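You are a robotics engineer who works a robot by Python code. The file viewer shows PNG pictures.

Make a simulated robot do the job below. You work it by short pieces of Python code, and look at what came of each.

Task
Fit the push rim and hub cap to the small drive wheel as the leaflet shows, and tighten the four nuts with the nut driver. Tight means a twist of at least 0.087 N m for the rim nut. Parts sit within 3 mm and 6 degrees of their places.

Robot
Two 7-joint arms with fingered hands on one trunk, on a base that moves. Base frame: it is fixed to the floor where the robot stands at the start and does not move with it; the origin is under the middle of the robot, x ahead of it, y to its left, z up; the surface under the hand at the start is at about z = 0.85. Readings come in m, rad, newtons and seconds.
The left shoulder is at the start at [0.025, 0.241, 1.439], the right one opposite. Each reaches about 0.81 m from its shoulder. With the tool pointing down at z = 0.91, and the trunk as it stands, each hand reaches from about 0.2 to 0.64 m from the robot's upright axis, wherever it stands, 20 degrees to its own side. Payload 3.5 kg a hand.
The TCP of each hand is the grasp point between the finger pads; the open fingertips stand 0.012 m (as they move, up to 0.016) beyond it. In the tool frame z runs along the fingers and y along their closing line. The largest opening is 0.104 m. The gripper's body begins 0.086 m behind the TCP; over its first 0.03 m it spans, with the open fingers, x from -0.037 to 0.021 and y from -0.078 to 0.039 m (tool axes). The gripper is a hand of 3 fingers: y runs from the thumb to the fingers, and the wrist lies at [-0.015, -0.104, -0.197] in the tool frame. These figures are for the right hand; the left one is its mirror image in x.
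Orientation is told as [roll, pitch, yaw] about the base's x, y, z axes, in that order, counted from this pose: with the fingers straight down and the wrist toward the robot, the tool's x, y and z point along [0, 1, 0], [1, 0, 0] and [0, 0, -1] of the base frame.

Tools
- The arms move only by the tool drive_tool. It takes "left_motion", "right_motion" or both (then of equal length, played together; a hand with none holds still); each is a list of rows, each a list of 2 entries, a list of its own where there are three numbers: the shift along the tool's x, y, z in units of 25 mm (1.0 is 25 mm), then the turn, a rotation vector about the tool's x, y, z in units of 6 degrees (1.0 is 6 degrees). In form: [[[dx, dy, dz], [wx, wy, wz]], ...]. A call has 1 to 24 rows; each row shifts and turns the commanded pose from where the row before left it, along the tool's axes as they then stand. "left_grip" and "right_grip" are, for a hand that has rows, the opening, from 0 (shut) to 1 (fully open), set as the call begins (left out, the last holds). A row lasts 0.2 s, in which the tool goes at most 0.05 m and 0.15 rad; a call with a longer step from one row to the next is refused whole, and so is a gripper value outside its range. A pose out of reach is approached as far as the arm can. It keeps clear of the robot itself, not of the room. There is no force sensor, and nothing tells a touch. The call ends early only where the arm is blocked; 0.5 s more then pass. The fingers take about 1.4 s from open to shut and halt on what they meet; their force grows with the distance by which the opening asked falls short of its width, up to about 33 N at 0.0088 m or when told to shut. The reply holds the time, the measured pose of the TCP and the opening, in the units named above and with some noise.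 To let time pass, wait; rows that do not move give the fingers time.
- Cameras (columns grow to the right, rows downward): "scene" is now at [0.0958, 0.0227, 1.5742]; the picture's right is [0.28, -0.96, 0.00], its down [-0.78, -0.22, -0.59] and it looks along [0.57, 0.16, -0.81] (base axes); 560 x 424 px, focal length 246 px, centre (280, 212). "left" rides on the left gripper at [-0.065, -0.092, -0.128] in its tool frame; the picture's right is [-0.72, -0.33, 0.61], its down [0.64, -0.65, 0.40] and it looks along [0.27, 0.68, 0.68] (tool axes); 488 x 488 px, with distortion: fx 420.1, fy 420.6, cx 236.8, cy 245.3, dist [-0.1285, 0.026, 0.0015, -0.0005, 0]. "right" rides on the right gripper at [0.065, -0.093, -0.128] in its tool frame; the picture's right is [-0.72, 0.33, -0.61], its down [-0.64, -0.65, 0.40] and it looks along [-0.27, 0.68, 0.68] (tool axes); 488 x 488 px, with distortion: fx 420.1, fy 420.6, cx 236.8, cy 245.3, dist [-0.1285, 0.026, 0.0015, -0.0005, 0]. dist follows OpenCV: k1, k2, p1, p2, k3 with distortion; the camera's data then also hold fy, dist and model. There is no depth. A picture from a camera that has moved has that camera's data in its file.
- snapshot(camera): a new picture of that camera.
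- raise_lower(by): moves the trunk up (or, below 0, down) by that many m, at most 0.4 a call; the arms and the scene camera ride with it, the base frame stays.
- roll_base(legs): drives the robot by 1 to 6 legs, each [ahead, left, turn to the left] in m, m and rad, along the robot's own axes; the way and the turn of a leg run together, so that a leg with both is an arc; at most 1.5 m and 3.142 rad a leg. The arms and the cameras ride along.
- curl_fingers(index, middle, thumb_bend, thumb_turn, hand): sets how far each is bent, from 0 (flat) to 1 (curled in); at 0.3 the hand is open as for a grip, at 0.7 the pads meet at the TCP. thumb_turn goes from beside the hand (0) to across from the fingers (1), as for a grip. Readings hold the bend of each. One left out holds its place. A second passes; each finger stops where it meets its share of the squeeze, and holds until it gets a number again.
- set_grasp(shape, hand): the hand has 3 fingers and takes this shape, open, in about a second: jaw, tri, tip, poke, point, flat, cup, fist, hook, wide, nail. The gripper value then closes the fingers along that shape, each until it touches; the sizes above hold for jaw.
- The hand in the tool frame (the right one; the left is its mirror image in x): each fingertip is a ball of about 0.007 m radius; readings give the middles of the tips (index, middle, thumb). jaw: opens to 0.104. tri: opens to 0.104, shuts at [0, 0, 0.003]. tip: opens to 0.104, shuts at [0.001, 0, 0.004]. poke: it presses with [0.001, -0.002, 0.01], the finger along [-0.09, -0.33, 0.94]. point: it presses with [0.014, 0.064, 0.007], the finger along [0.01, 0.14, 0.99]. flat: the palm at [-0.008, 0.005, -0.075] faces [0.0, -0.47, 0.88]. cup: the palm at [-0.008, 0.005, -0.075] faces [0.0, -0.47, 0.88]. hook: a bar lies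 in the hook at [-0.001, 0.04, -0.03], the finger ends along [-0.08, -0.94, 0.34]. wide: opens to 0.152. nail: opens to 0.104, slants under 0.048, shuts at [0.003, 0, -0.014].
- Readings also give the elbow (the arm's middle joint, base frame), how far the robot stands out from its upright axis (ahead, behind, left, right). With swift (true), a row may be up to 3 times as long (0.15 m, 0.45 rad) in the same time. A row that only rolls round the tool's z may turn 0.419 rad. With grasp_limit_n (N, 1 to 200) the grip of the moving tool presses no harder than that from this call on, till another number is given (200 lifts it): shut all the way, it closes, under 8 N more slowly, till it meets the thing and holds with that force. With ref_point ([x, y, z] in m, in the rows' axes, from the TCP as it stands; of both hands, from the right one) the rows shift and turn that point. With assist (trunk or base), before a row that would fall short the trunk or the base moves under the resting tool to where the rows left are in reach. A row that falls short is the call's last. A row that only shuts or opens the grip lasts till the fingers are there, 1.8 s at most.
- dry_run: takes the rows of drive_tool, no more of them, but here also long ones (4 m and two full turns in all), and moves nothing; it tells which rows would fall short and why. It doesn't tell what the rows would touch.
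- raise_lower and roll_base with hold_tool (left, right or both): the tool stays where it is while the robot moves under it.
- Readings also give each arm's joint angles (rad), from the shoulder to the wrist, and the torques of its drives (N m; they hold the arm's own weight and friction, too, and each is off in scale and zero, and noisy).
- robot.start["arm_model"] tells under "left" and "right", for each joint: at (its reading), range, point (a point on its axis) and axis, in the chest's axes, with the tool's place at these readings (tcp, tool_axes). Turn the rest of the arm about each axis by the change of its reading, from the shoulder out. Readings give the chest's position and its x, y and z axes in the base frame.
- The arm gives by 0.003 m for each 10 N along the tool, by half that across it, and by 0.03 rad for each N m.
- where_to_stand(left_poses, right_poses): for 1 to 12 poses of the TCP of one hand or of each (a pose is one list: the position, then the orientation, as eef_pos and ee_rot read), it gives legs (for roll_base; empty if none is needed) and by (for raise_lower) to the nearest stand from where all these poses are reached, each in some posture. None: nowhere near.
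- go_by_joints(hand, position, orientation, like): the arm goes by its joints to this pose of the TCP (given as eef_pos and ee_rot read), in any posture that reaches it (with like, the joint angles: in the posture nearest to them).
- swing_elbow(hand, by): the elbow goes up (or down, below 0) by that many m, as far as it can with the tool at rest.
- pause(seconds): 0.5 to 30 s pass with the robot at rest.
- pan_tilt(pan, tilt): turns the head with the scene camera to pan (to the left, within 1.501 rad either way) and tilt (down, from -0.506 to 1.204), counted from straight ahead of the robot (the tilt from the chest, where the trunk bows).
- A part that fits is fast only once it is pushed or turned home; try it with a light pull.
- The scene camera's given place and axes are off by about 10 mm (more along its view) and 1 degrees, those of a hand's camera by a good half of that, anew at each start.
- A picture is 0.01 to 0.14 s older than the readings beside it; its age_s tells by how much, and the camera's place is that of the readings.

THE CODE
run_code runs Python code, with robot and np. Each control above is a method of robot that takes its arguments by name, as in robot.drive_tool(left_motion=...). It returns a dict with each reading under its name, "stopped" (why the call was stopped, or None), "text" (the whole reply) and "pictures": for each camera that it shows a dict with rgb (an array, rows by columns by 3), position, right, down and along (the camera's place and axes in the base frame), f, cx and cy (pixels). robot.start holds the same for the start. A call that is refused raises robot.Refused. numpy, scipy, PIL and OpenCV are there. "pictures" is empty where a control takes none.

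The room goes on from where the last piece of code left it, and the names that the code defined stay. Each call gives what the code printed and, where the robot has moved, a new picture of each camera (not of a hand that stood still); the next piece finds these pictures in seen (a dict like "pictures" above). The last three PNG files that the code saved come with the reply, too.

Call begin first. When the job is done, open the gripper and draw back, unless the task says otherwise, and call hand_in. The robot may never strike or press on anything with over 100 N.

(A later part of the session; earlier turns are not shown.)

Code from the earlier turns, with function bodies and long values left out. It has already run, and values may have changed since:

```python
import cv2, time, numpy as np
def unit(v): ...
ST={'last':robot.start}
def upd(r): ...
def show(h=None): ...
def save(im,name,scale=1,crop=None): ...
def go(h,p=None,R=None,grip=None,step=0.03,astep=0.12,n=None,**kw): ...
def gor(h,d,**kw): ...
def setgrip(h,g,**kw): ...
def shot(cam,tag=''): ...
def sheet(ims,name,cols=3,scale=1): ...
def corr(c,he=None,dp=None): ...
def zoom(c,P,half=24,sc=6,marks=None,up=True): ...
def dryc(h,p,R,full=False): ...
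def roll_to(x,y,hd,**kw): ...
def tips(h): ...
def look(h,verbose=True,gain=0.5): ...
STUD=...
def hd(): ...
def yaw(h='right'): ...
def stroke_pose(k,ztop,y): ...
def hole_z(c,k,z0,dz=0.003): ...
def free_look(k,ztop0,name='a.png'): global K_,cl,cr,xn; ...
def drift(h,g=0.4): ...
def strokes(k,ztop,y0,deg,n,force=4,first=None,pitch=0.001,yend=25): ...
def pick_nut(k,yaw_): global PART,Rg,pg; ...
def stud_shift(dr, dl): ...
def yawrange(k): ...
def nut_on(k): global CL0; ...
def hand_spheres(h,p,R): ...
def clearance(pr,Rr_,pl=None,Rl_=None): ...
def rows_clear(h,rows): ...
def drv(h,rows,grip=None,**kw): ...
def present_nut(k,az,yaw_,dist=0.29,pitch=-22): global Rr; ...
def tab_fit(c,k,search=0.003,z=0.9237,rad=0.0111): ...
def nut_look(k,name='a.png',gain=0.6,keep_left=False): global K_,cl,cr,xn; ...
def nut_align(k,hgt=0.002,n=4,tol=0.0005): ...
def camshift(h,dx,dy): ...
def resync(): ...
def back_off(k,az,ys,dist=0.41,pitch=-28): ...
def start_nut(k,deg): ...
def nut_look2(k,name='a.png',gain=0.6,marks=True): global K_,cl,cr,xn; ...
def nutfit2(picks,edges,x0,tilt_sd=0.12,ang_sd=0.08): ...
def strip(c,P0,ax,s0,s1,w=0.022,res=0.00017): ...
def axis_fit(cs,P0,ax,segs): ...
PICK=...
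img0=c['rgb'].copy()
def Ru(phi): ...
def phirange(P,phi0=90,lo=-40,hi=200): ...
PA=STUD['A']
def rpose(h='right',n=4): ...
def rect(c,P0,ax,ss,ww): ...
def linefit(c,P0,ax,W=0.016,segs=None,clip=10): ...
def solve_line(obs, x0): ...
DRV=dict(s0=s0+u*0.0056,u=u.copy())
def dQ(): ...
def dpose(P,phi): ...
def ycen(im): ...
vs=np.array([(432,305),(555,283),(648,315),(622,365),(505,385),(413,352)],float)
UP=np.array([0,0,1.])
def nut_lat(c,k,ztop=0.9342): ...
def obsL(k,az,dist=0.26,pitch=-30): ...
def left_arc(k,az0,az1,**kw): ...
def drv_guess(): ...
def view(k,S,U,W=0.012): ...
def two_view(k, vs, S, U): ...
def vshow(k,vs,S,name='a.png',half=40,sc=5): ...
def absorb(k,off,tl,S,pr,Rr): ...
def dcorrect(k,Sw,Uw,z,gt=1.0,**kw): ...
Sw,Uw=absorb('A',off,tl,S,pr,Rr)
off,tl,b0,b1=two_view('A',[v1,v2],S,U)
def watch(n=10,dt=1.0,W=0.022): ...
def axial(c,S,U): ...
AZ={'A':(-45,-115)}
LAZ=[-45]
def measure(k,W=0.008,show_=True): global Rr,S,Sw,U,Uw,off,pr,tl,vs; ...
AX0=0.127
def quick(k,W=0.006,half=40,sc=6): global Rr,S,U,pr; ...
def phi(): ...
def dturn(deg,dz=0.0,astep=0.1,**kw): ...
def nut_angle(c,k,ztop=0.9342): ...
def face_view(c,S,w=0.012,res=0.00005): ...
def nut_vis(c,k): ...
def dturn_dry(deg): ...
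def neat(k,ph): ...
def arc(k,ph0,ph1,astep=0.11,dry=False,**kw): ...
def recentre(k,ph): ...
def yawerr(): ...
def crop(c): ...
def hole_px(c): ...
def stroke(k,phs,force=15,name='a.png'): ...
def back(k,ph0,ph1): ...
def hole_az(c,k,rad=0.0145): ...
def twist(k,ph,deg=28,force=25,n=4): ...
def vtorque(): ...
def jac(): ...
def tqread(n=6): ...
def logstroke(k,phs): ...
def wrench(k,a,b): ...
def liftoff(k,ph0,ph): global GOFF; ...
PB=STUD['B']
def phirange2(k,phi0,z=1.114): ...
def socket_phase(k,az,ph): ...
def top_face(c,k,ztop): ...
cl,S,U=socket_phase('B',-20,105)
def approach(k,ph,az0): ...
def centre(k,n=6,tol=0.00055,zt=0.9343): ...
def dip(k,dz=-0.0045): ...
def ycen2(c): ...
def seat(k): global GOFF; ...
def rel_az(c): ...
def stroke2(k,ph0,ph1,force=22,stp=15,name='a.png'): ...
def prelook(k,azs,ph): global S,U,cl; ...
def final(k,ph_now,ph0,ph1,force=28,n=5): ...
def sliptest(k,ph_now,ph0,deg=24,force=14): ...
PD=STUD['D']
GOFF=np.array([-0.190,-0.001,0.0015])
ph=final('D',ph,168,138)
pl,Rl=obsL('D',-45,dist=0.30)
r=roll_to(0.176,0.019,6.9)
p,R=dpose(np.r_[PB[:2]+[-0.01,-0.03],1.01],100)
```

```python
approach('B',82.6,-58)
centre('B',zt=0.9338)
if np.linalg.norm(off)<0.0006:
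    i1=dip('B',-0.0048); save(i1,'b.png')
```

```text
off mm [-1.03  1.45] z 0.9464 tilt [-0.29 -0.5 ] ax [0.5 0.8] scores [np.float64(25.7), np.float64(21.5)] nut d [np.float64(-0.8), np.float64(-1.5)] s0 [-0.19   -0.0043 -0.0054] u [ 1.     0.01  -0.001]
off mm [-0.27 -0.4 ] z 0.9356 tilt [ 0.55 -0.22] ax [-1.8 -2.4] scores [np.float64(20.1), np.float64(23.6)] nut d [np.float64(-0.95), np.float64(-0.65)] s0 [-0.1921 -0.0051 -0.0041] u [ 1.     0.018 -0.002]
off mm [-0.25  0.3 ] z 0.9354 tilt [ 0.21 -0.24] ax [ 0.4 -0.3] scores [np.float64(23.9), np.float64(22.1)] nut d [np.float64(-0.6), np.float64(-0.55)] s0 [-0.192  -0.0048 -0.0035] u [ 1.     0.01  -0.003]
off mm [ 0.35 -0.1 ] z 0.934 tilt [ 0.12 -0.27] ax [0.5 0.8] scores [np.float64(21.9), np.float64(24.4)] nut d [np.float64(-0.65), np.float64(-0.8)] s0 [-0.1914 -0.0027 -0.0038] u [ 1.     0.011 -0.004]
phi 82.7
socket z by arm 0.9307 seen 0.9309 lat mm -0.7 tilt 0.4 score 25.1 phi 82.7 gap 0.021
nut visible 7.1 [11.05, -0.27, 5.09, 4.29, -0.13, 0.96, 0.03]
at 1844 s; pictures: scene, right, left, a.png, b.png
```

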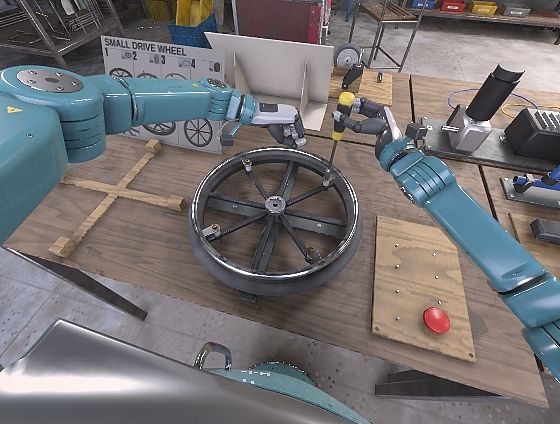

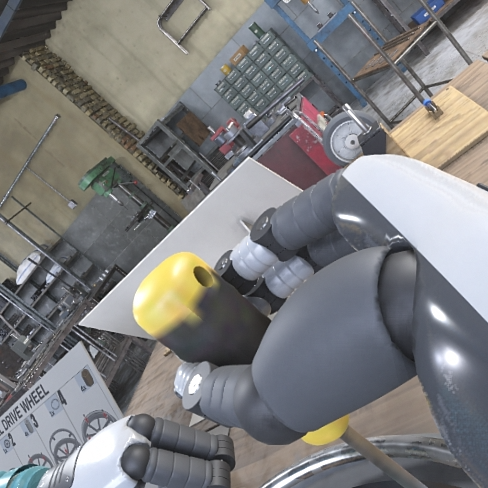

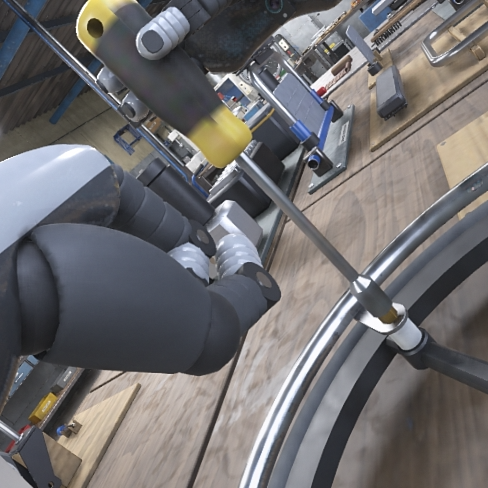

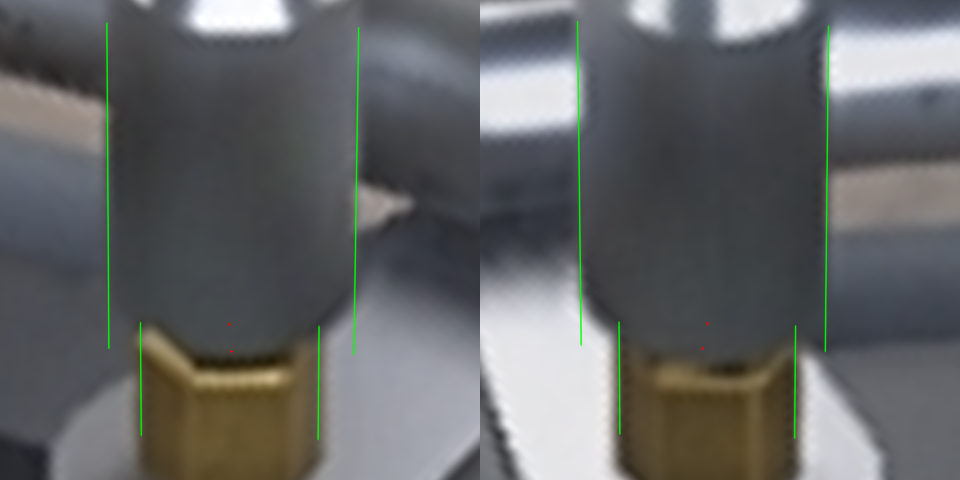

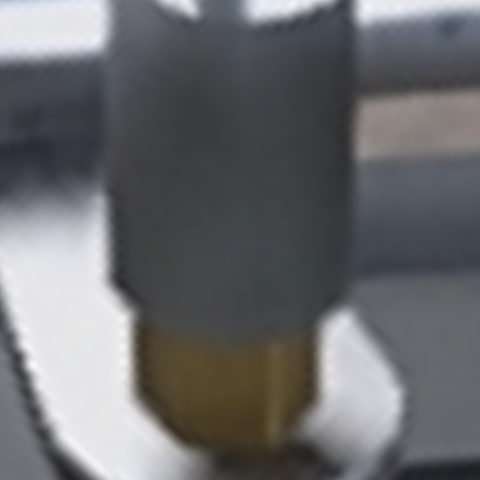

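```python
dturn(-4,astep=0.04); c,i1=quick('B',half=24,sc=10); dturn(7,astep=0.04); c,i2=quick('B',half=24,sc=10); dturn(-3,astep=0.04)
gor('right',[0,0,-0.002],n=2); c,i3=quick('B',half=24,sc=10); print(ST['last']['right_joint torques'])
sheet([i1,i2,i3],'a.png',3)
```

```text
socket z by arm 0.9303 seen 0.93 lat mm -0.67 tilt 0.59 score 25.3 phi 78.8 gap 0.021
socket z by arm 0.9289 seen 0.9293 lat mm -0.87 tilt -0.07 score 24.4 phi 85.4 gap 0.021
socket z by arm 0.9273 seen 0.9274 lat mm -0.89 tilt 0.07 score 24.2 phi 82.5 gap 0.021
[11.1, -1.19, 4.94, 3.84, -0.11, 1.16, 0.02]
at 1848 s; pictures: scene, right, a.png
```

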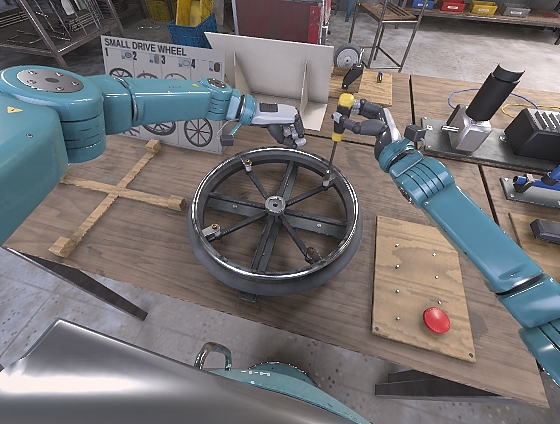

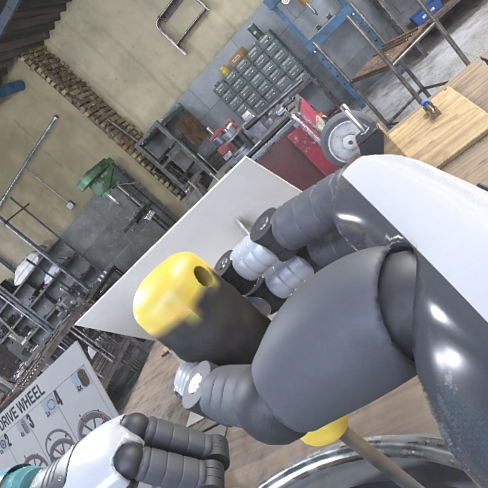

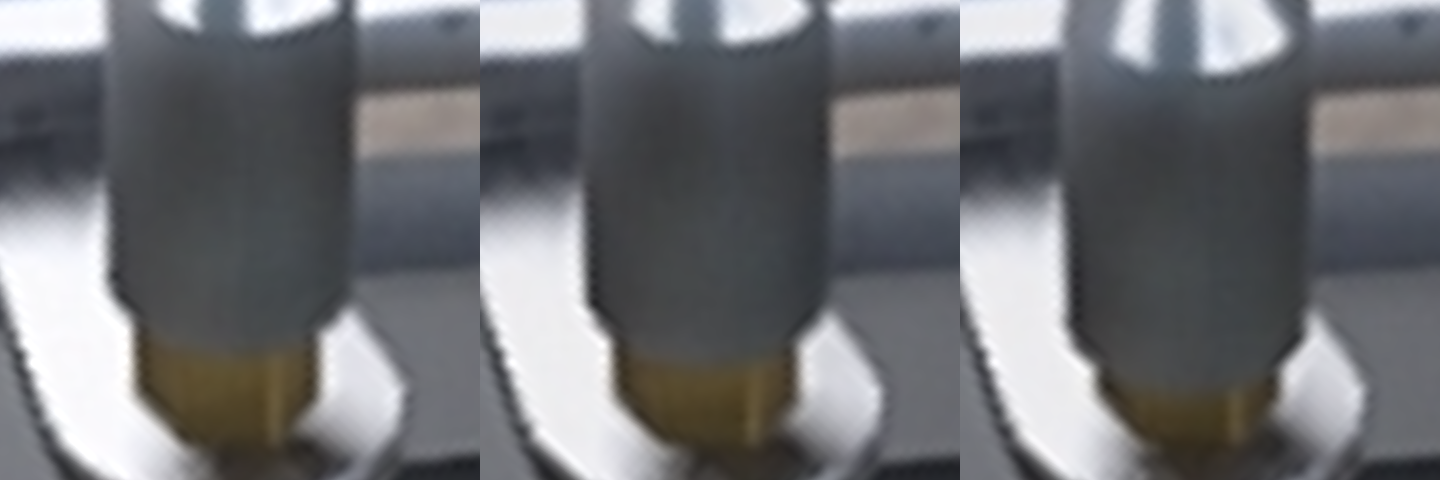

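```python
def seat2(k,dz):
    global GOFF
    gor('right',[0,0,dz],n=3); c,i2=quick(k,half=24,sc=10)
    S_,U_,_,_=drv_guess(); f=linefit(c,S_,U_,W=0.006); nn=unit(np.cross(f['n'],UP)); a=axial(c,f['A']+nn*((np.r_[STUD[k][:2],S_[2]]-f['A'])@nn),unit(f['B']-f['A']))-AX0
    if S_[2]+a>0.9252: save(i2,'b.png'); raise Exception('not down')
    setgrip('right',0.35,grasp_limit_n=20); c,i3=quick(k,W=0.012,half=24,sc=10); sheet([i2,i3],'b.png',2)
    setgrip('right',0.52); ph=phi(); GOFF=np.array([-0.190,-0.001,0.0015]); go('right',*neat(k,ph),step=0.004,astep=0.04)
    DRV['s0']=GOFF.copy(); DRV['u']=np.array([1.,0,0]); return ph
print(LAZ)
ph=seat2('B',-0.004)
ph=final('B',ph,76,48,n=4)
```

```text
[-58]
socket z by arm 0.9229 seen 0.9228 lat mm -0.76 tilt 0.0 score 25.8 phi 82.5 gap 0.021
socket z by arm 0.9242 seen 0.9219 lat mm -0.87 tilt -0.18 score 25.1 phi 82.5 gap 0.0361
76 wrist moment about z 0.48 (x,y [ 0.15 -0.22] ) dyaw 0.06 = N m 0.03 gap 0.029
69 wrist moment about z 0.59 (x,y [-0.12  0.13] ) dyaw 0.17 = N m 0.1 gap 0.026
62 wrist moment about z 0.89 (x,y [-0.1   0.16] ) dyaw 0.06 = N m 0.03 gap 0.0254
55 wrist moment about z 1.02 (x,y [-0.12  0.24] ) dyaw 0.74 = N m 0.43 gap 0.0258
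48 wrist moment about z 1.1 (x,y [-0.01  0.48] ) dyaw 0.75 = N m 0.43 gap 0.0251
socket z by arm 0.9234 seen 0.9219 lat mm -0.73 tilt 0.0 score 25.1 phi 48.1 gap 0.053
at 1865 s; pictures: scene, right, b.png, a.png
```

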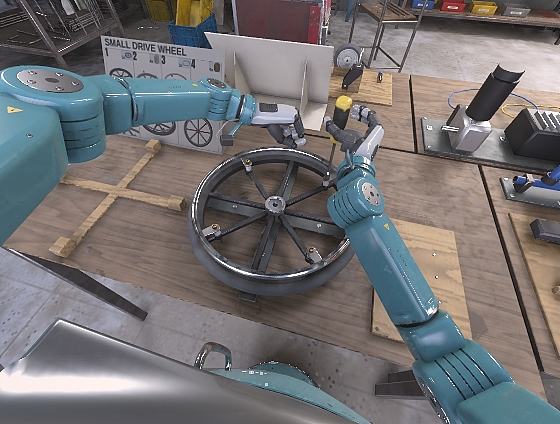

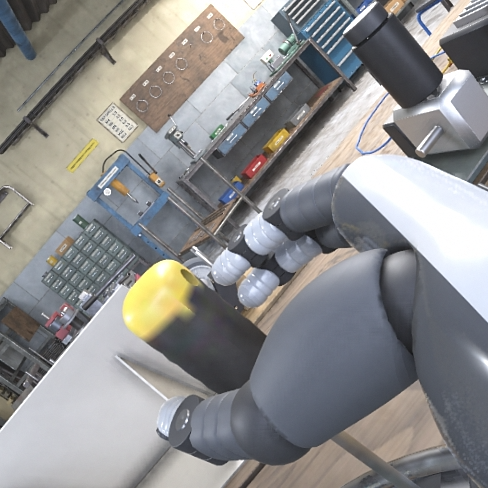

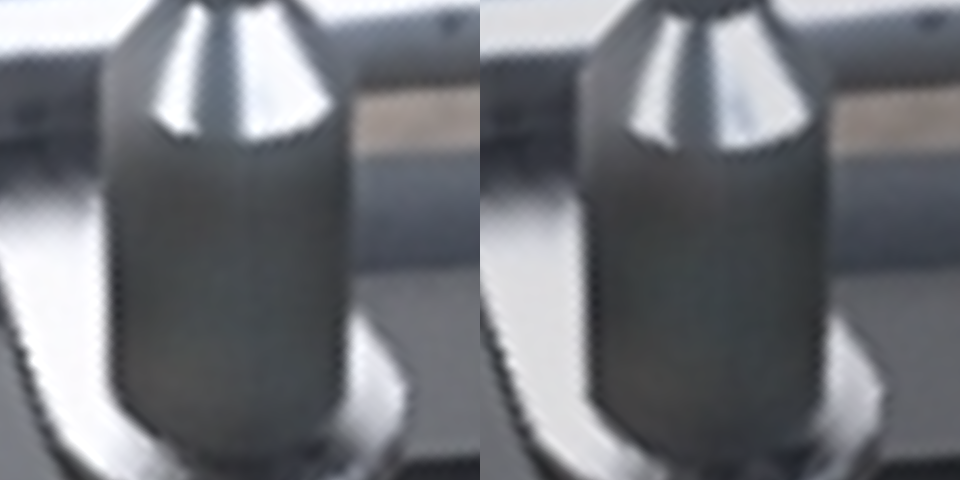

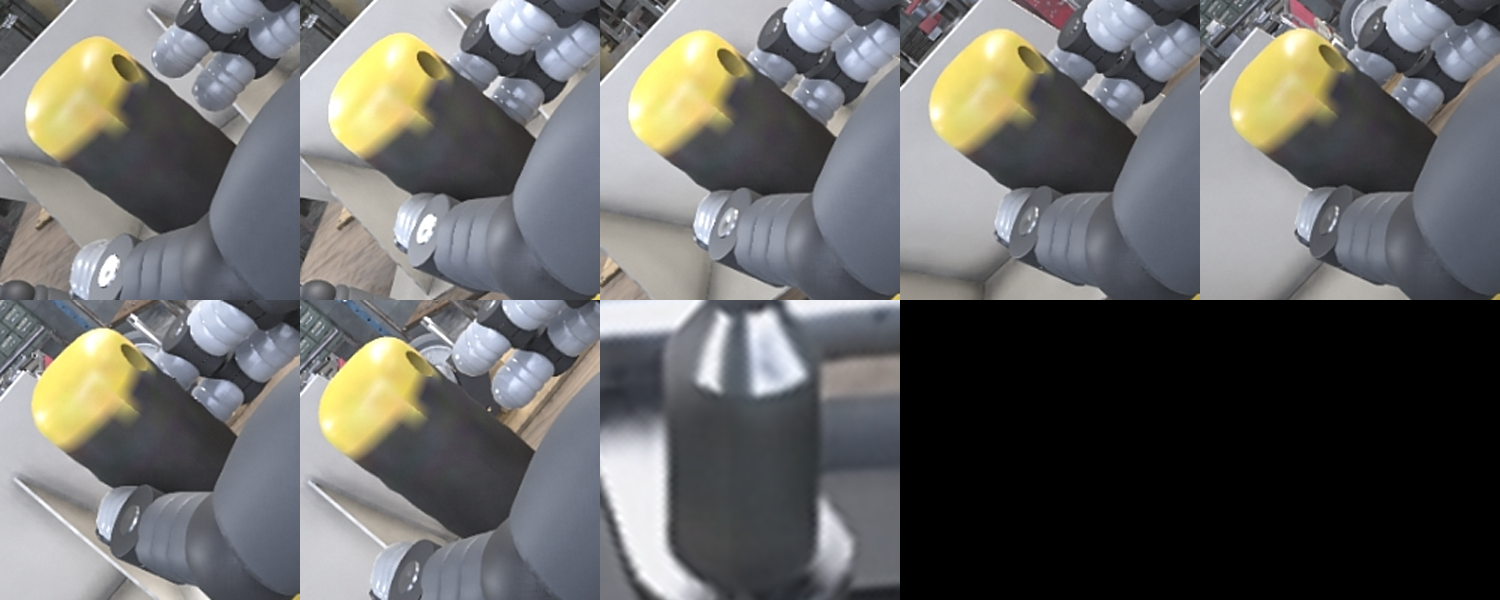

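```python
print(arc('B',ph,116,dry=True))
aB=liftoff('B',ph,116)
gor('right',[0,0,0.02],step=0.01)
measure('B',W=0.022,show_=False); print(LAZ)
```

```text
every row is in reach
[[0.0083, 0.0192, 0.0032], [-0.0092, 0.0185, 0.0035], [0.0005, -0.0215, 0.0025]]
[[0.0087, 0.0199, 0.0036], [-0.0092, 0.0185, 0.0035], [0.0012, -0.021, 0.0026]]
socket z by arm 0.9271 seen 0.9274 lat mm -0.92 tilt 0.18 score 23.9 phi 116.1 gap 0.0254
socket z by arm 0.9431 seen 0.9438 lat mm -0.84 tilt 0.2 score 25.1 phi 116.1 gap 0.025
nut B angle 1.1 top 0.9335 HEXOFF if no roll 5.1
off mm [-2.48 -0.95] z 0.9639 tilt [ 2.35 -1.33] ax [0.8 0.6] scores [np.float64(24.3), np.float64(20.2)] nut d [np.float64(-0.8), np.float64(-0.9)] s0 [-0.1908 -0.0037 -0.0012] u [ 0.999  0.027 -0.04 ]
[-3]
at 1877 s; pictures: scene, right, left, a.png
```

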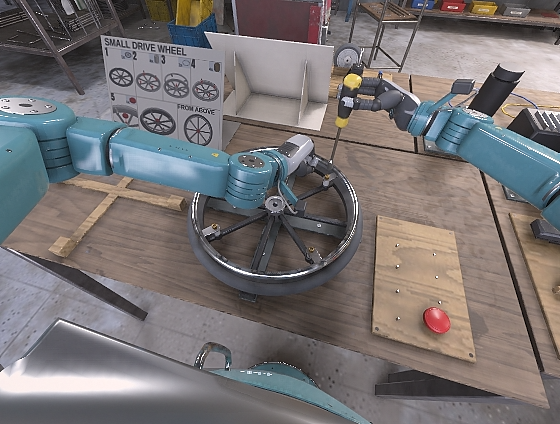

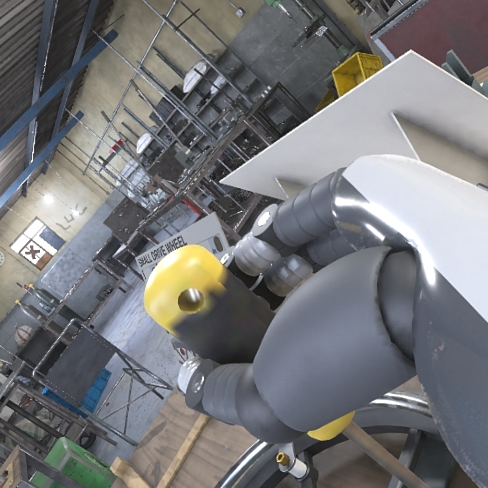

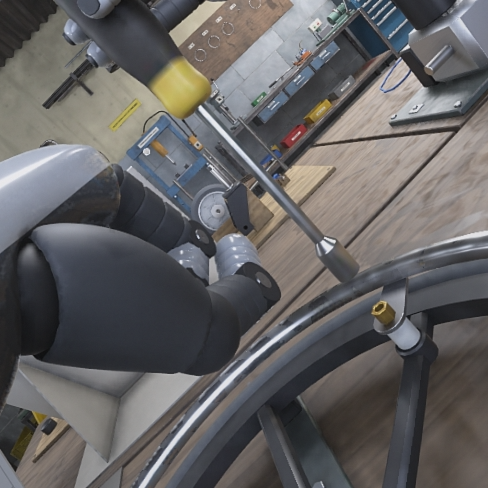

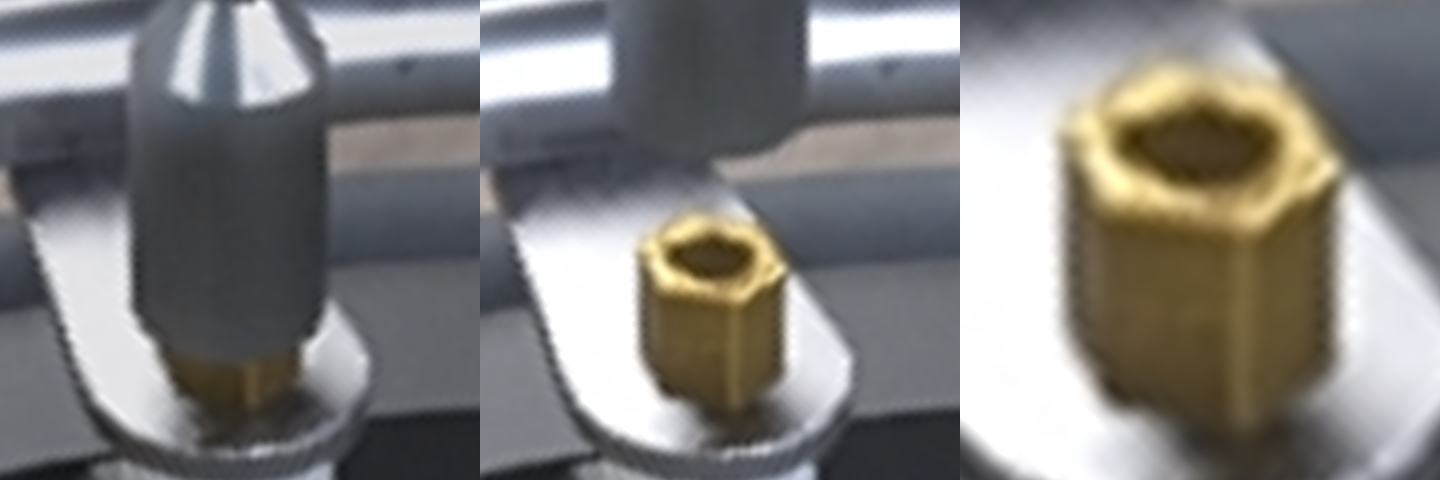

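```python
ims=[]
for i in range(3):
    c=shot('right'); ims.append(crop(c)); print(ST['last']['time_s'],ycen2(c).round(1),ST['last']['right_finger_gap'],(tips('right')*1e3).round(1).tolist()); upd(robot.pause(seconds=0.5))
c,i=quick('B',W=0.02)
sheet(ims,'a.png',3)
```

```text
1876.5 [183.4 284.3] 0.0211 [[7.9, 16.5, 3.1], [-8.8, 16.7, 3.3], [0.2, -17.7, 1.6]]
1877.0 [183.3 284.3] 0.0211 [[7.9, 16.5, 3.1], [-8.8, 16.7, 3.3], [0.2, -17.7, 1.6]]
1877.5 [183.6 284.4] 0.0211 [[7.9, 16.5, 3.1], [-8.8, 16.7, 3.3], [0.2, -17.7, 1.6]]
socket z by arm 0.9638 seen 0.9639 lat mm -0.21 tilt 0.04 score 20.2 phi 116.0 gap 0.0211
at 1878 s; pictures: scene, a.png
```

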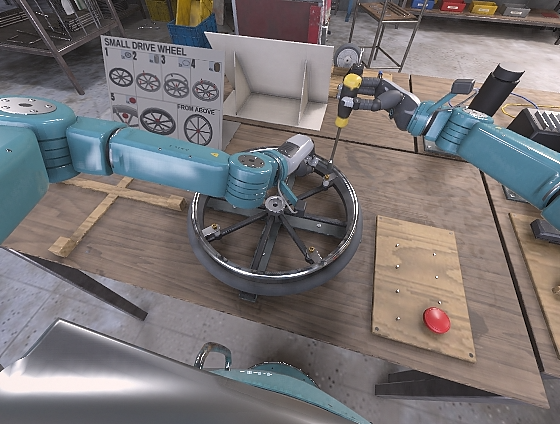

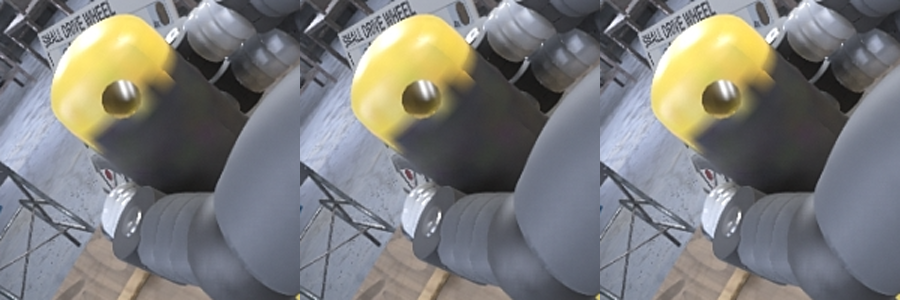

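```python
dcorrect('B',Sw,Uw,0.9365)
c,i1=quick('B',W=0.012,half=30,sc=5); ims=[crop(shot('right'))]
setgrip('right',0.0,grasp_limit_n=12)
for i in range(4):
    c=shot('right'); print(ST['last']['time_s'],ycen2(c).round(1),ST['last']['right_finger_gap'],(tips('right')*1e3).round(1).tolist()); upd(robot.pause(seconds=1.0))
ims.append(crop(c)); c,i2=quick('B',W=0.02,half=30,sc=5)
sheet(ims+[i1,i2],'a.png',4)
```

```text
socket z by arm 0.9366 seen 0.9362 lat mm -1.64 tilt 0.15 score 22.0 phi 116.1 gap 0.0211
1880.6 [188.3 285.3] 0.0224 [[8.4, 16.7, 3.8], [-8.6, 17.1, 4.7], [0.2, -17.7, 1.6]]
1881.6 [187. 285.] 0.0217 [[8.4, 16.7, 3.8], [-8.6, 17.1, 4.7], [0.2, -17.7, 1.6]]
1882.6 [186.9 284.9] 0.0217 [[8.4, 16.7, 3.8], [-8.6, 17.1, 4.7], [0.2, -17.7, 1.6]]
1883.6 [187.4 285.3] 0.0217 [[8.4, 16.7, 3.8], [-8.6, 17.1, 4.7], [0.2, -17.7, 1.6]]
socket z by arm 0.9364 seen 0.9353 lat mm -6.51 tilt 1.92 score 20.2 phi 116.1 gap 0.0217
at 1885 s; pictures: scene, right, a.png
```

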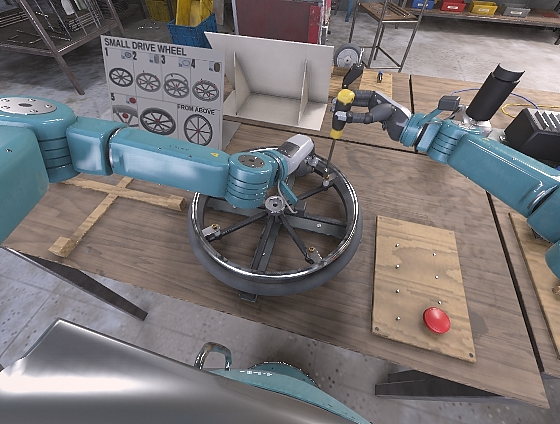

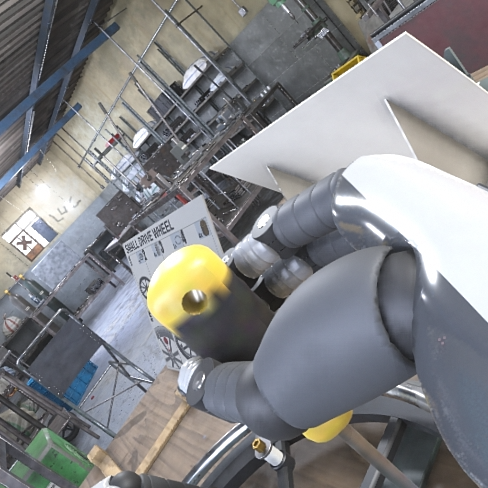

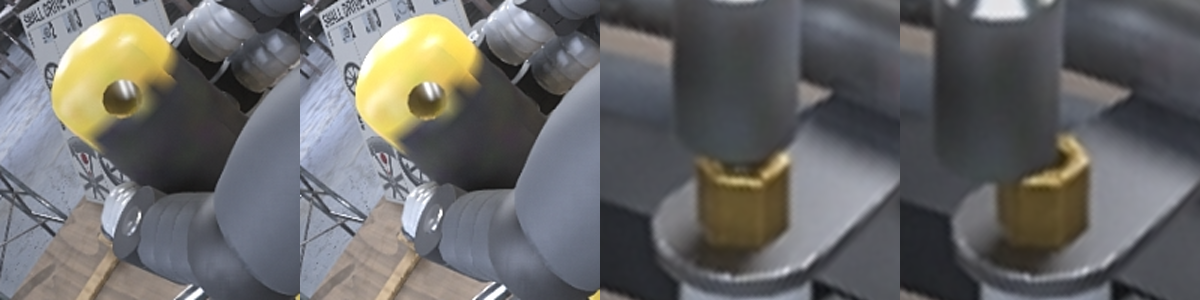

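```python
gor('right',[0,0,0.03],step=0.008)
upd(robot.curl_fingers(hand='right',thumb_turn=1.0))
measure('B',W=0.022,show_=False); print(LAZ, ycen2(shot('right')))
pl,Rl=obsL('A',-45); go('left',pl+[0,0.04,0.01],Rl); look('left',False)
p,R=dpose(np.r_[PB[:2]+[-0.03,-0.03],1.01],112); go('right',p,R,step=0.015,astep=0.06)
p,R=dpose(np.r_[PA[:2]+[0.02,-0.03],1.01],120); print(dryc('right',p,R)); go('right',p,R,step=0.015,astep=0.06)
AZ['A']=(-45,-110)
prelook('A',(-80,-45),130); print(ycen2(shot('right')))
```

```text
off mm [-6.08  3.31] z 0.9664 tilt [ 1.78 -1.14] ax [0.7 0.6] scores [np.float64(20.0), np.float64(23.3)] nut d [np.float64(-0.9), np.float64(-1.0)] s0 [-0.1898 -0.0069  0.005 ] u [ 0.996  0.041 -0.074]
[-58] [189.0588 284.1   ]
every row is in reach
az -80 nut->camera azimuth 102.6 angle -20.6 top 0.934 nloc 20
az -45 nut->camera azimuth 138.6 angle -6.9 top 0.9335 nloc 12
every row is in reach
every row is in reach
phi 129.52941360862135 socket->camera azimuth 134.0
[190.237  282.8759]
at 1902 s; pictures: scene, right, left, a.png
```

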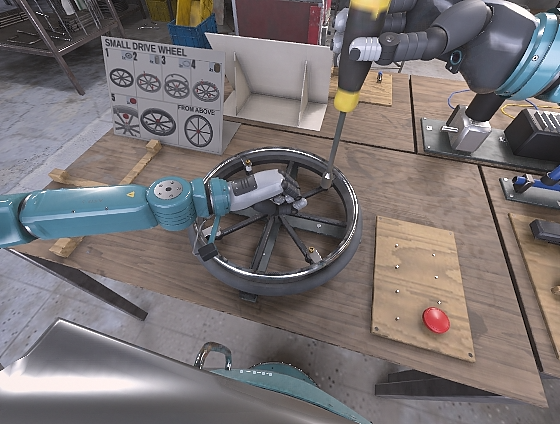

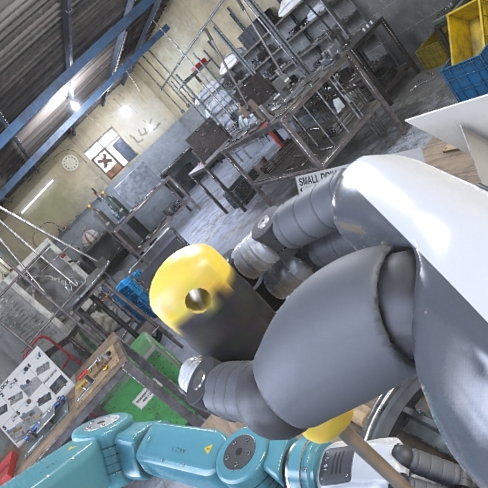

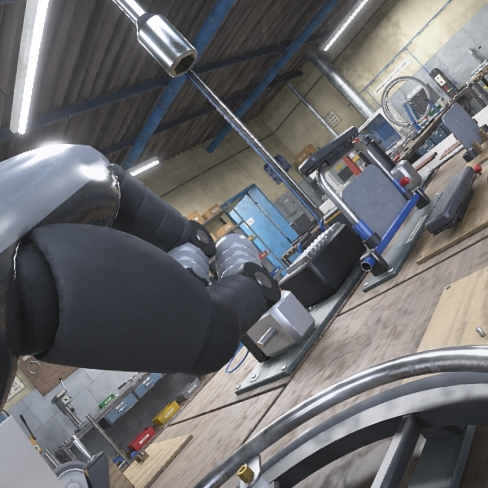

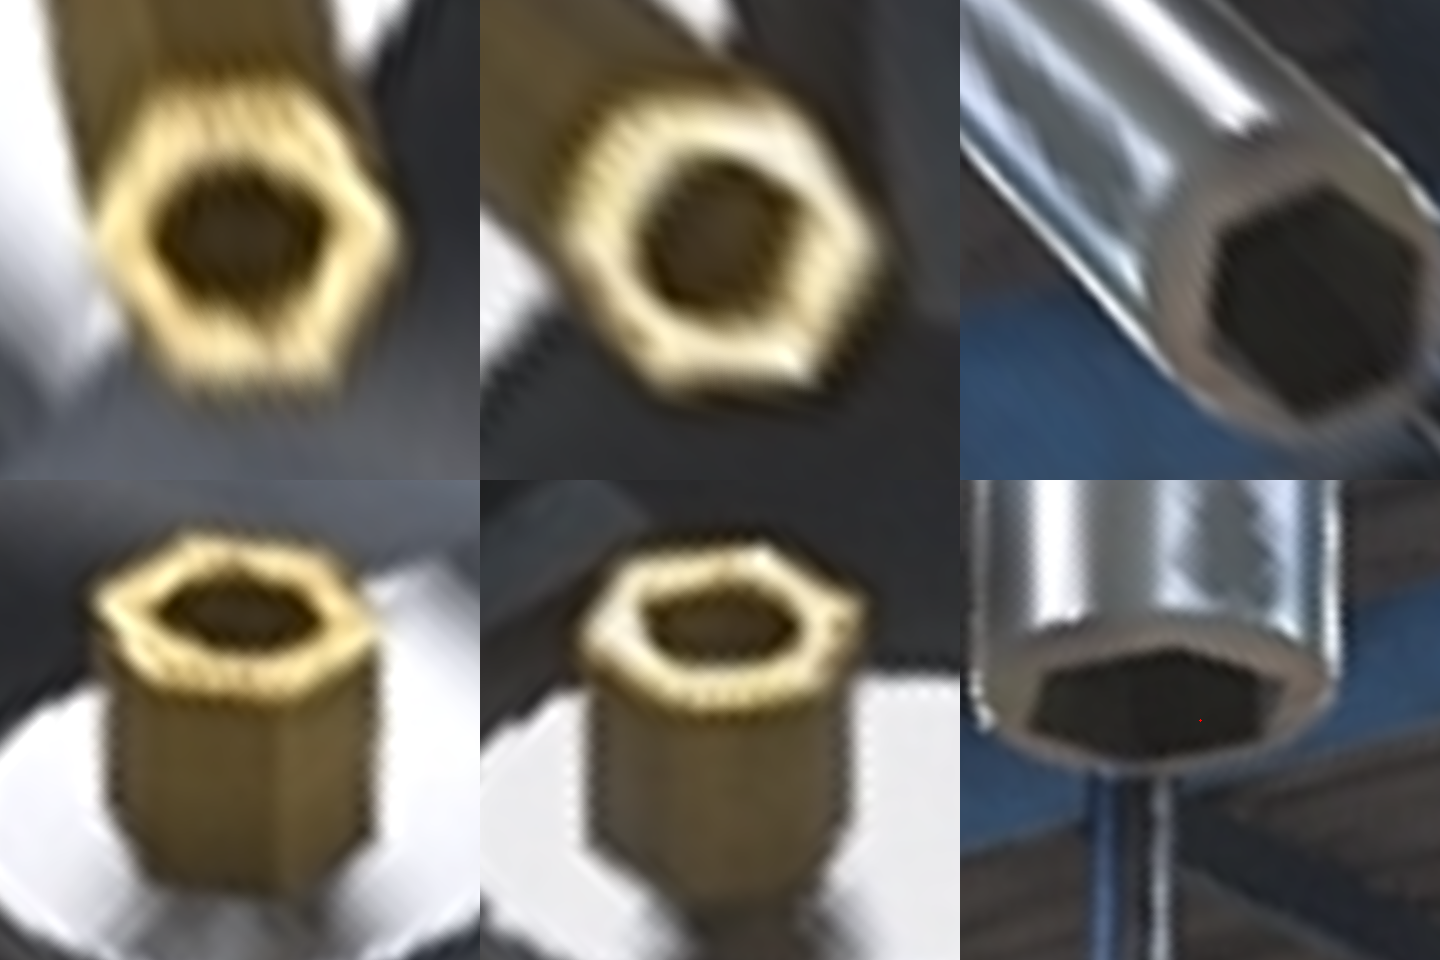

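```python
go('left',*obsL('A',-45))
p,R=dpose(np.r_[PA[:2],1.0],130); go('right',p,R,step=0.02,astep=0.06)
approach('A',108.2,-45)
centre('A',zt=0.9338)
if np.linalg.norm(off)<0.0006:
    i1=dip('A',-0.0048); save(i1,'b.png')
print(ycen2(shot('right')),LAZ)
```

```text
off mm [-0.94  2.71] z 0.9442 tilt [ 0.25 -0.81] ax [-1.4 -3. ] scores [np.float64(23.3), np.float64(22.6)] nut d [np.float64(-0.65), np.float64(-0.9)] s0 [-0.1919 -0.0066  0.0064] u [ 0.996  0.041 -0.085]
off mm [ 0.23 -2.14] z 0.9361 tilt [-0.19 -0.06] ax [-0.6  0.5] scores [np.float64(20.1), np.float64(24.0)] nut d [np.float64(-1.15), np.float64(-0.7)] s0 [-0.192  -0.0059  0.0069] u [ 0.996  0.036 -0.086]
off mm [ 0.4  -1.83] z 0.9361 tilt [-0.28  0.11] ax [ 0.5 -0.7] scores [np.float64(24.0), np.float64(21.6)] nut d [np.float64(-0.7), np.float64(-1.3)] s0 [-0.1921 -0.0058  0.007 ] u [ 0.996  0.036 -0.082]
off mm [ 0.64 -1.99] z 0.9348 tilt [-0.37  0.41] ax [-0.6  0. ] scores [np.float64(21.7), np.float64(24.3)] nut d [np.float64(-0.45), np.float64(-0.65)] s0 [-0.1924 -0.006   0.0067] u [ 0.996  0.036 -0.077]
off mm [ 0.09 -0.33] z 0.9348 tilt [-0.36  0.45] ax [ 0.7 -0.2] scores [np.float64(24.7), np.float64(21.1)] nut d [np.float64(-1.1), np.float64(-1.5)] s0 [-0.1923 -0.0066  0.005 ] u [ 0.996  0.037 -0.076]
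off mm [-0.42 -0.5 ] z 0.934 tilt [-0.15  0.38] ax [-0.9  0. ] scores [np.float64(20.5), np.float64(24.9)] nut d [np.float64(-0.1), np.float64(-0.55)] s0 [-0.1928 -0.0065  0.0037] u [ 0.996  0.04  -0.078]
note: pose error left [-5.2286  3.0513 -1.8544] [-0.3223  0.0413 -0.0497]
off mm [ 0.68 -1.34] z 0.9333 tilt [-0.45  0.93] ax [-0.3 -1. ] scores [np.float64(24.6), np.float64(20.8)] nut d [np.float64(-0.35), np.float64(-0.15)] s0 [-0.1936 -0.0058  0.0027] u [ 0.997  0.038 -0.068]
off mm [ 0.28 -0.91] z 0.9336 tilt [-0.4   0.88] ax [1.2 1.6] scores [np.float64(21.7), np.float64(24.8)] nut d [np.float64(-0.95), np.float64(-0.75)] s0 [-0.1923 -0.0051  0.0013] u [ 0.997  0.038 -0.069]
note: pose error left [-3.8286  3.9513 -1.1544] [-0.1765  0.0825 -0.1072]
off mm [ 3.73 -3.35] z 0.9329 tilt [-1.27  1.68] ax [ 0.1 -0.9] scores [np.float64(24.5), np.float64(19.5)] nut d [np.float64(-0.8), np.float64(-0.1)] s0 [-0.1931 -0.0032 -0.0016] u [ 0.998  0.028 -0.051]
phi 108.2
[189.4676 282.3725] [-110]
at 1935 s; pictures: scene, right, left, a.png
```

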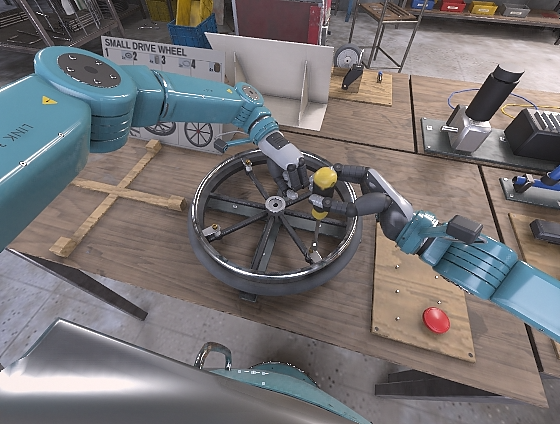

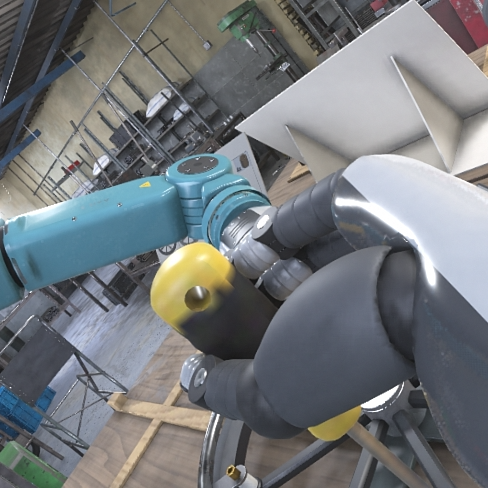

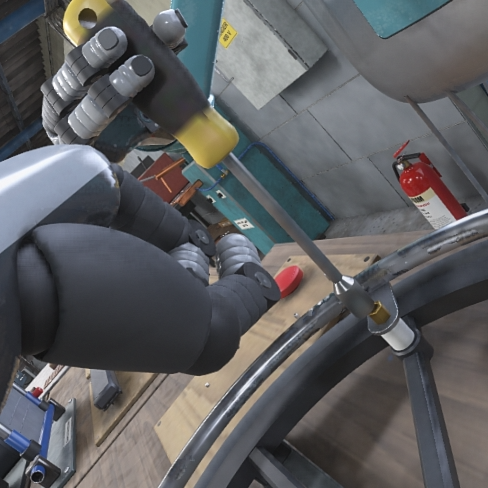

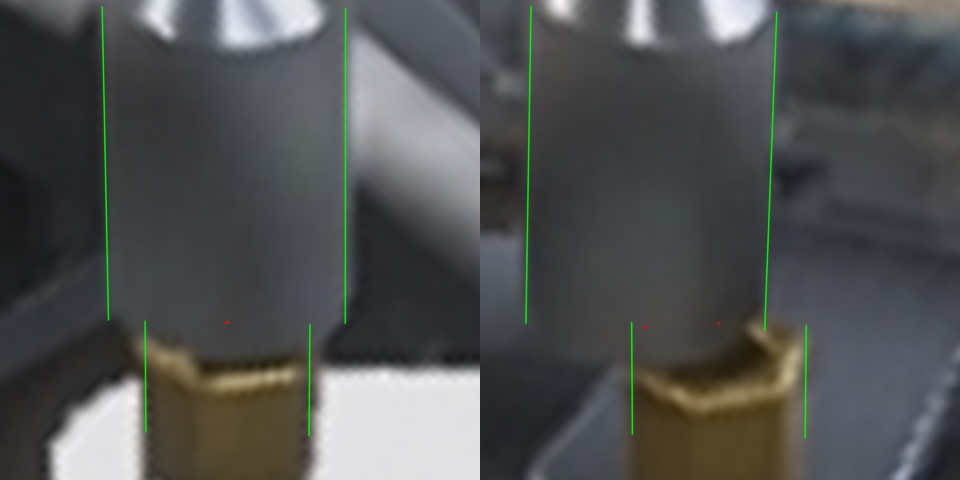

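```python
gor('right',[0,0,0.003]); Sw=Sw+[0,0,0.003]
dcorrect('A',Sw,Uw,0.9355)
for i in range(2): measure('A',W=0.008,show_=False); print(ycen2(shot('right')).round(1),ST['last']['right_finger_gap'])
vshow('A',vs,S,half=24,sc=10)
```

```text
note: pose error left [-6.1237  1.4017 -3.4544] [ 0.1539 -0.13    0.0953]
off mm [ 1.45 -2.11] z 0.9372 tilt [-0.07  0.84] ax [-0.3 -0.1] scores [np.float64(20.4), np.float64(24.0)] nut d [np.float64(-0.4), np.float64(-0.7)] s0 [-0.1933 -0.0042 -0.0034] u [ 0.999  0.031 -0.037]
[189.1 280.8] 0.0181
note: pose error left [-3.9286  3.7513 -1.8544] [-0.1346  0.1723 -0.1074]
off mm [ 2.63 -3.14] z 0.9367 tilt [-0.47  1.14] ax [ 0.4 -0.9] scores [np.float64(23.7), np.float64(19.1)] nut d [np.float64(-0.6), np.float64(-0.45)] s0 [-0.1936 -0.0033 -0.0041] u [ 0.999  0.025 -0.033]
[188.8 281.1] 0.018
at 1941 s; pictures: scene, right, a.png
```

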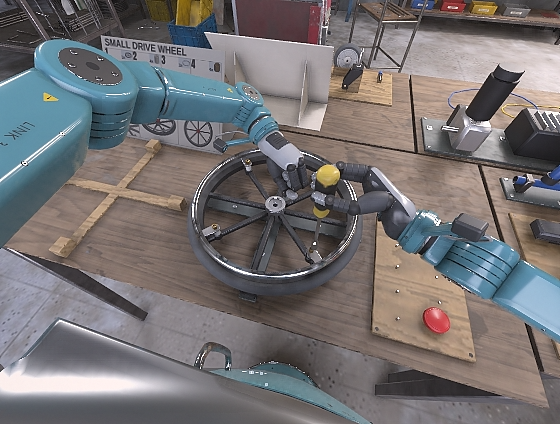

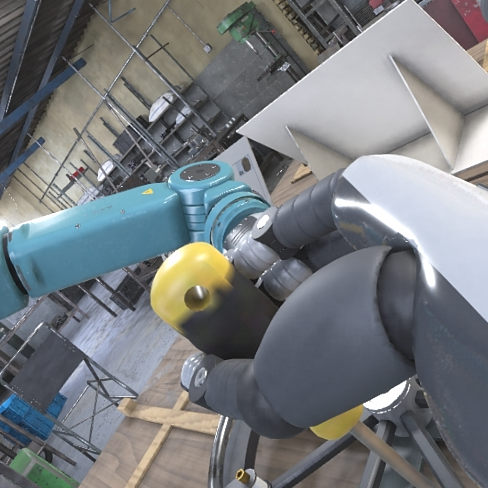

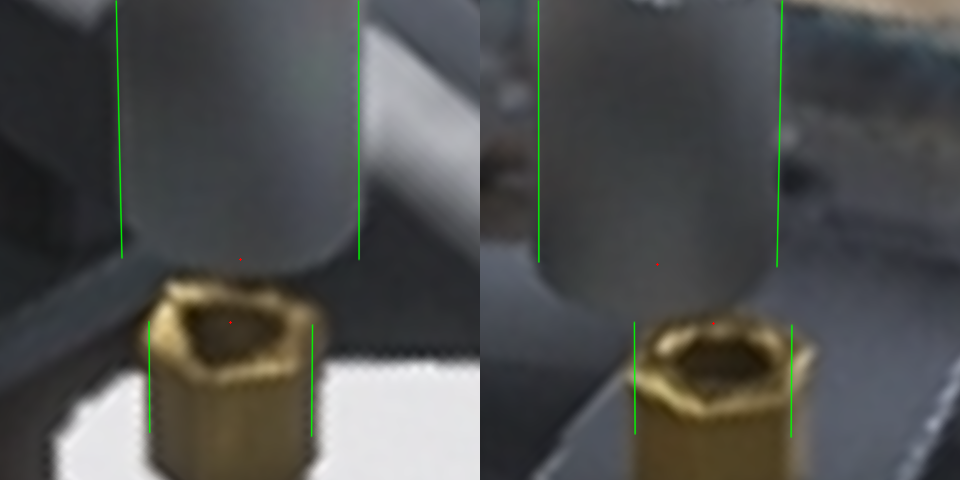

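```python
def lat_series(k,n=4,dt=1.0):
    S,U,pr,Rr=drv_guess(); out=[]
    for i in range(n):
        c=look('left',False,gain=0); f=linefit(c,S,U,W=0.014); nl=nut_lat(c,k)
        out.append((round(ST['last']['time_s'],1),round(float(f['n']@(f['A']-np.r_[STUD[k][:2],f['A'][2]])-nl['d'])*1e3,2),round(float(axial(c,f['A'],unit(f['B']-f['A']))-AX0)*1e3,1)))
        if i<n-1: upd(robot.pause(seconds=dt))
    print(out,ST['last']['right_finger_gap'],ycen2(shot('right')).round(1))
lat_series('A',3)
setgrip('right',0.0,grasp_limit_n=8); upd(robot.pause(seconds=1.0))
upd(robot.curl_fingers(hand='right',thumb_turn=1.0))
lat_series('A',6)
```

```text
[(1940.9, -3.37, -0.5), (1941.9, -3.62, -0.1), (1942.9, -3.52, -0.3)] 0.018 [189.1 281.8]
[(1945.8, 2.68, -3.7), (1946.8, 1.88, -3.7), (1947.8, 0.83, -4.1), (1948.8, 2.88, -3.2), (1949.8, 2.73, -3.7), (1950.8, 2.83, -3.5)] 0.0 [278.7 257.8]
at 1951 s; pictures: scene, right
```

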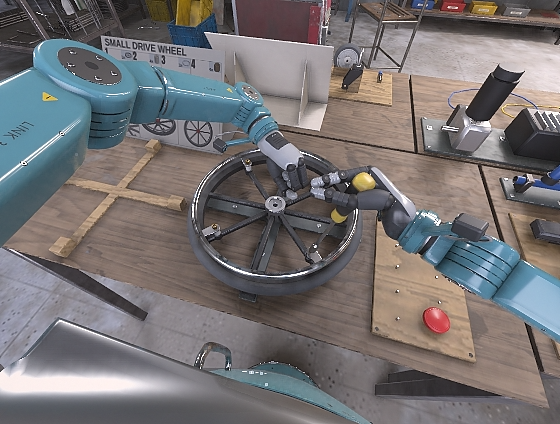

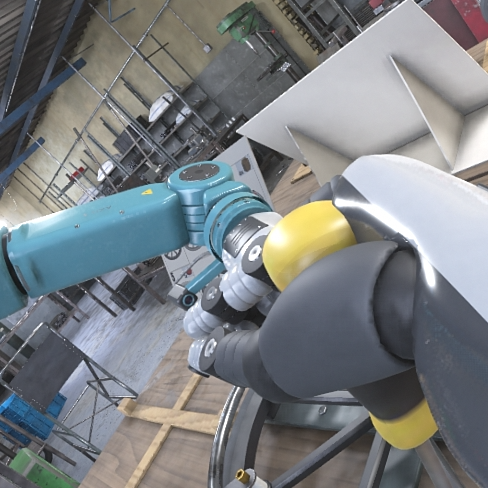

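```python
c=look('left',False,gain=0); cs=corr(shot('scene')); print(ST['last']['text'])
save(cv2.resize(c['rgb'],None,fx=2,fy=2,interpolation=cv2.INTER_CUBIC),'a.png')
sheet([zoom(c,np.r_[PA[:2],0.935],half=48,sc=6,marks=[]),zoom(cs,np.r_[PA[:2],1.02],half=72,sc=4,marks=[])],'b.png',2)
```

```text
time_s: 1950.8
left_eef_pos: [0.6217, 0.142, 1.0108]
left_ee_rot: [-0.002, -0.524, -2.006]
left_finger_gap: 0.0
left_shape: fist
left_bend: [1.0, 1.0, 0.86, 0.85]
left_fingertips: [[-0.0055, -0.0045, -0.058], [0.0104, -0.007, -0.057], [-0.0199, 0.018, -0.0194]]
left_joint angles: [1.607, 0.346, -2.166, 0.918, -0.01, 1.433, 1.093]
left_joint torques: [11.71, -0.45, 6.1, -1.16, 0.56, 0.37, 0.13]
left_elbow: [0.4747, 0.3757, 1.2516]
right_eef_pos: [0.5543, 0.0912, 1.1301]
right_ee_rot: [1.514, -0.028, 0.319]
right_finger_gap: 0.0
right_shape: fingers
right_bend: [0.69, 0.71, 0.7, 1.0]
right_fingertips: [[0.0091, 0.004, 0.0046], [-0.0082, 0.0046, 0.0044], [0.0002, -0.0061, 0.0035]]
right_joint angles: [0.789, 0.794, -1.169, 2.159, 0.36, -0.147, 2.108]
right_joint torques: [7.16, 1.92, 4.8, 2.89, -0.1, 0.8, -0.01]
right_elbow: [0.4245, -0.3902, 1.1118]
trunk travel left (down, up): [-0.375, 0.379]
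robot x, y, heading: [0.1746, 0.0191, 0.114]
stands out: [0.626, 0.24, 0.396, 0.507]
chest position: [0.1993, 0.0209, 1.2808]
chest axes: [[0.991, 0.1111, -0.0753], [-0.1114, 0.9938, 0.0], [0.0748, 0.0084, 0.9972]]
head pan, tilt: [0.279, 0.941]
at 1951 s; pictures: a.png, b.png
```

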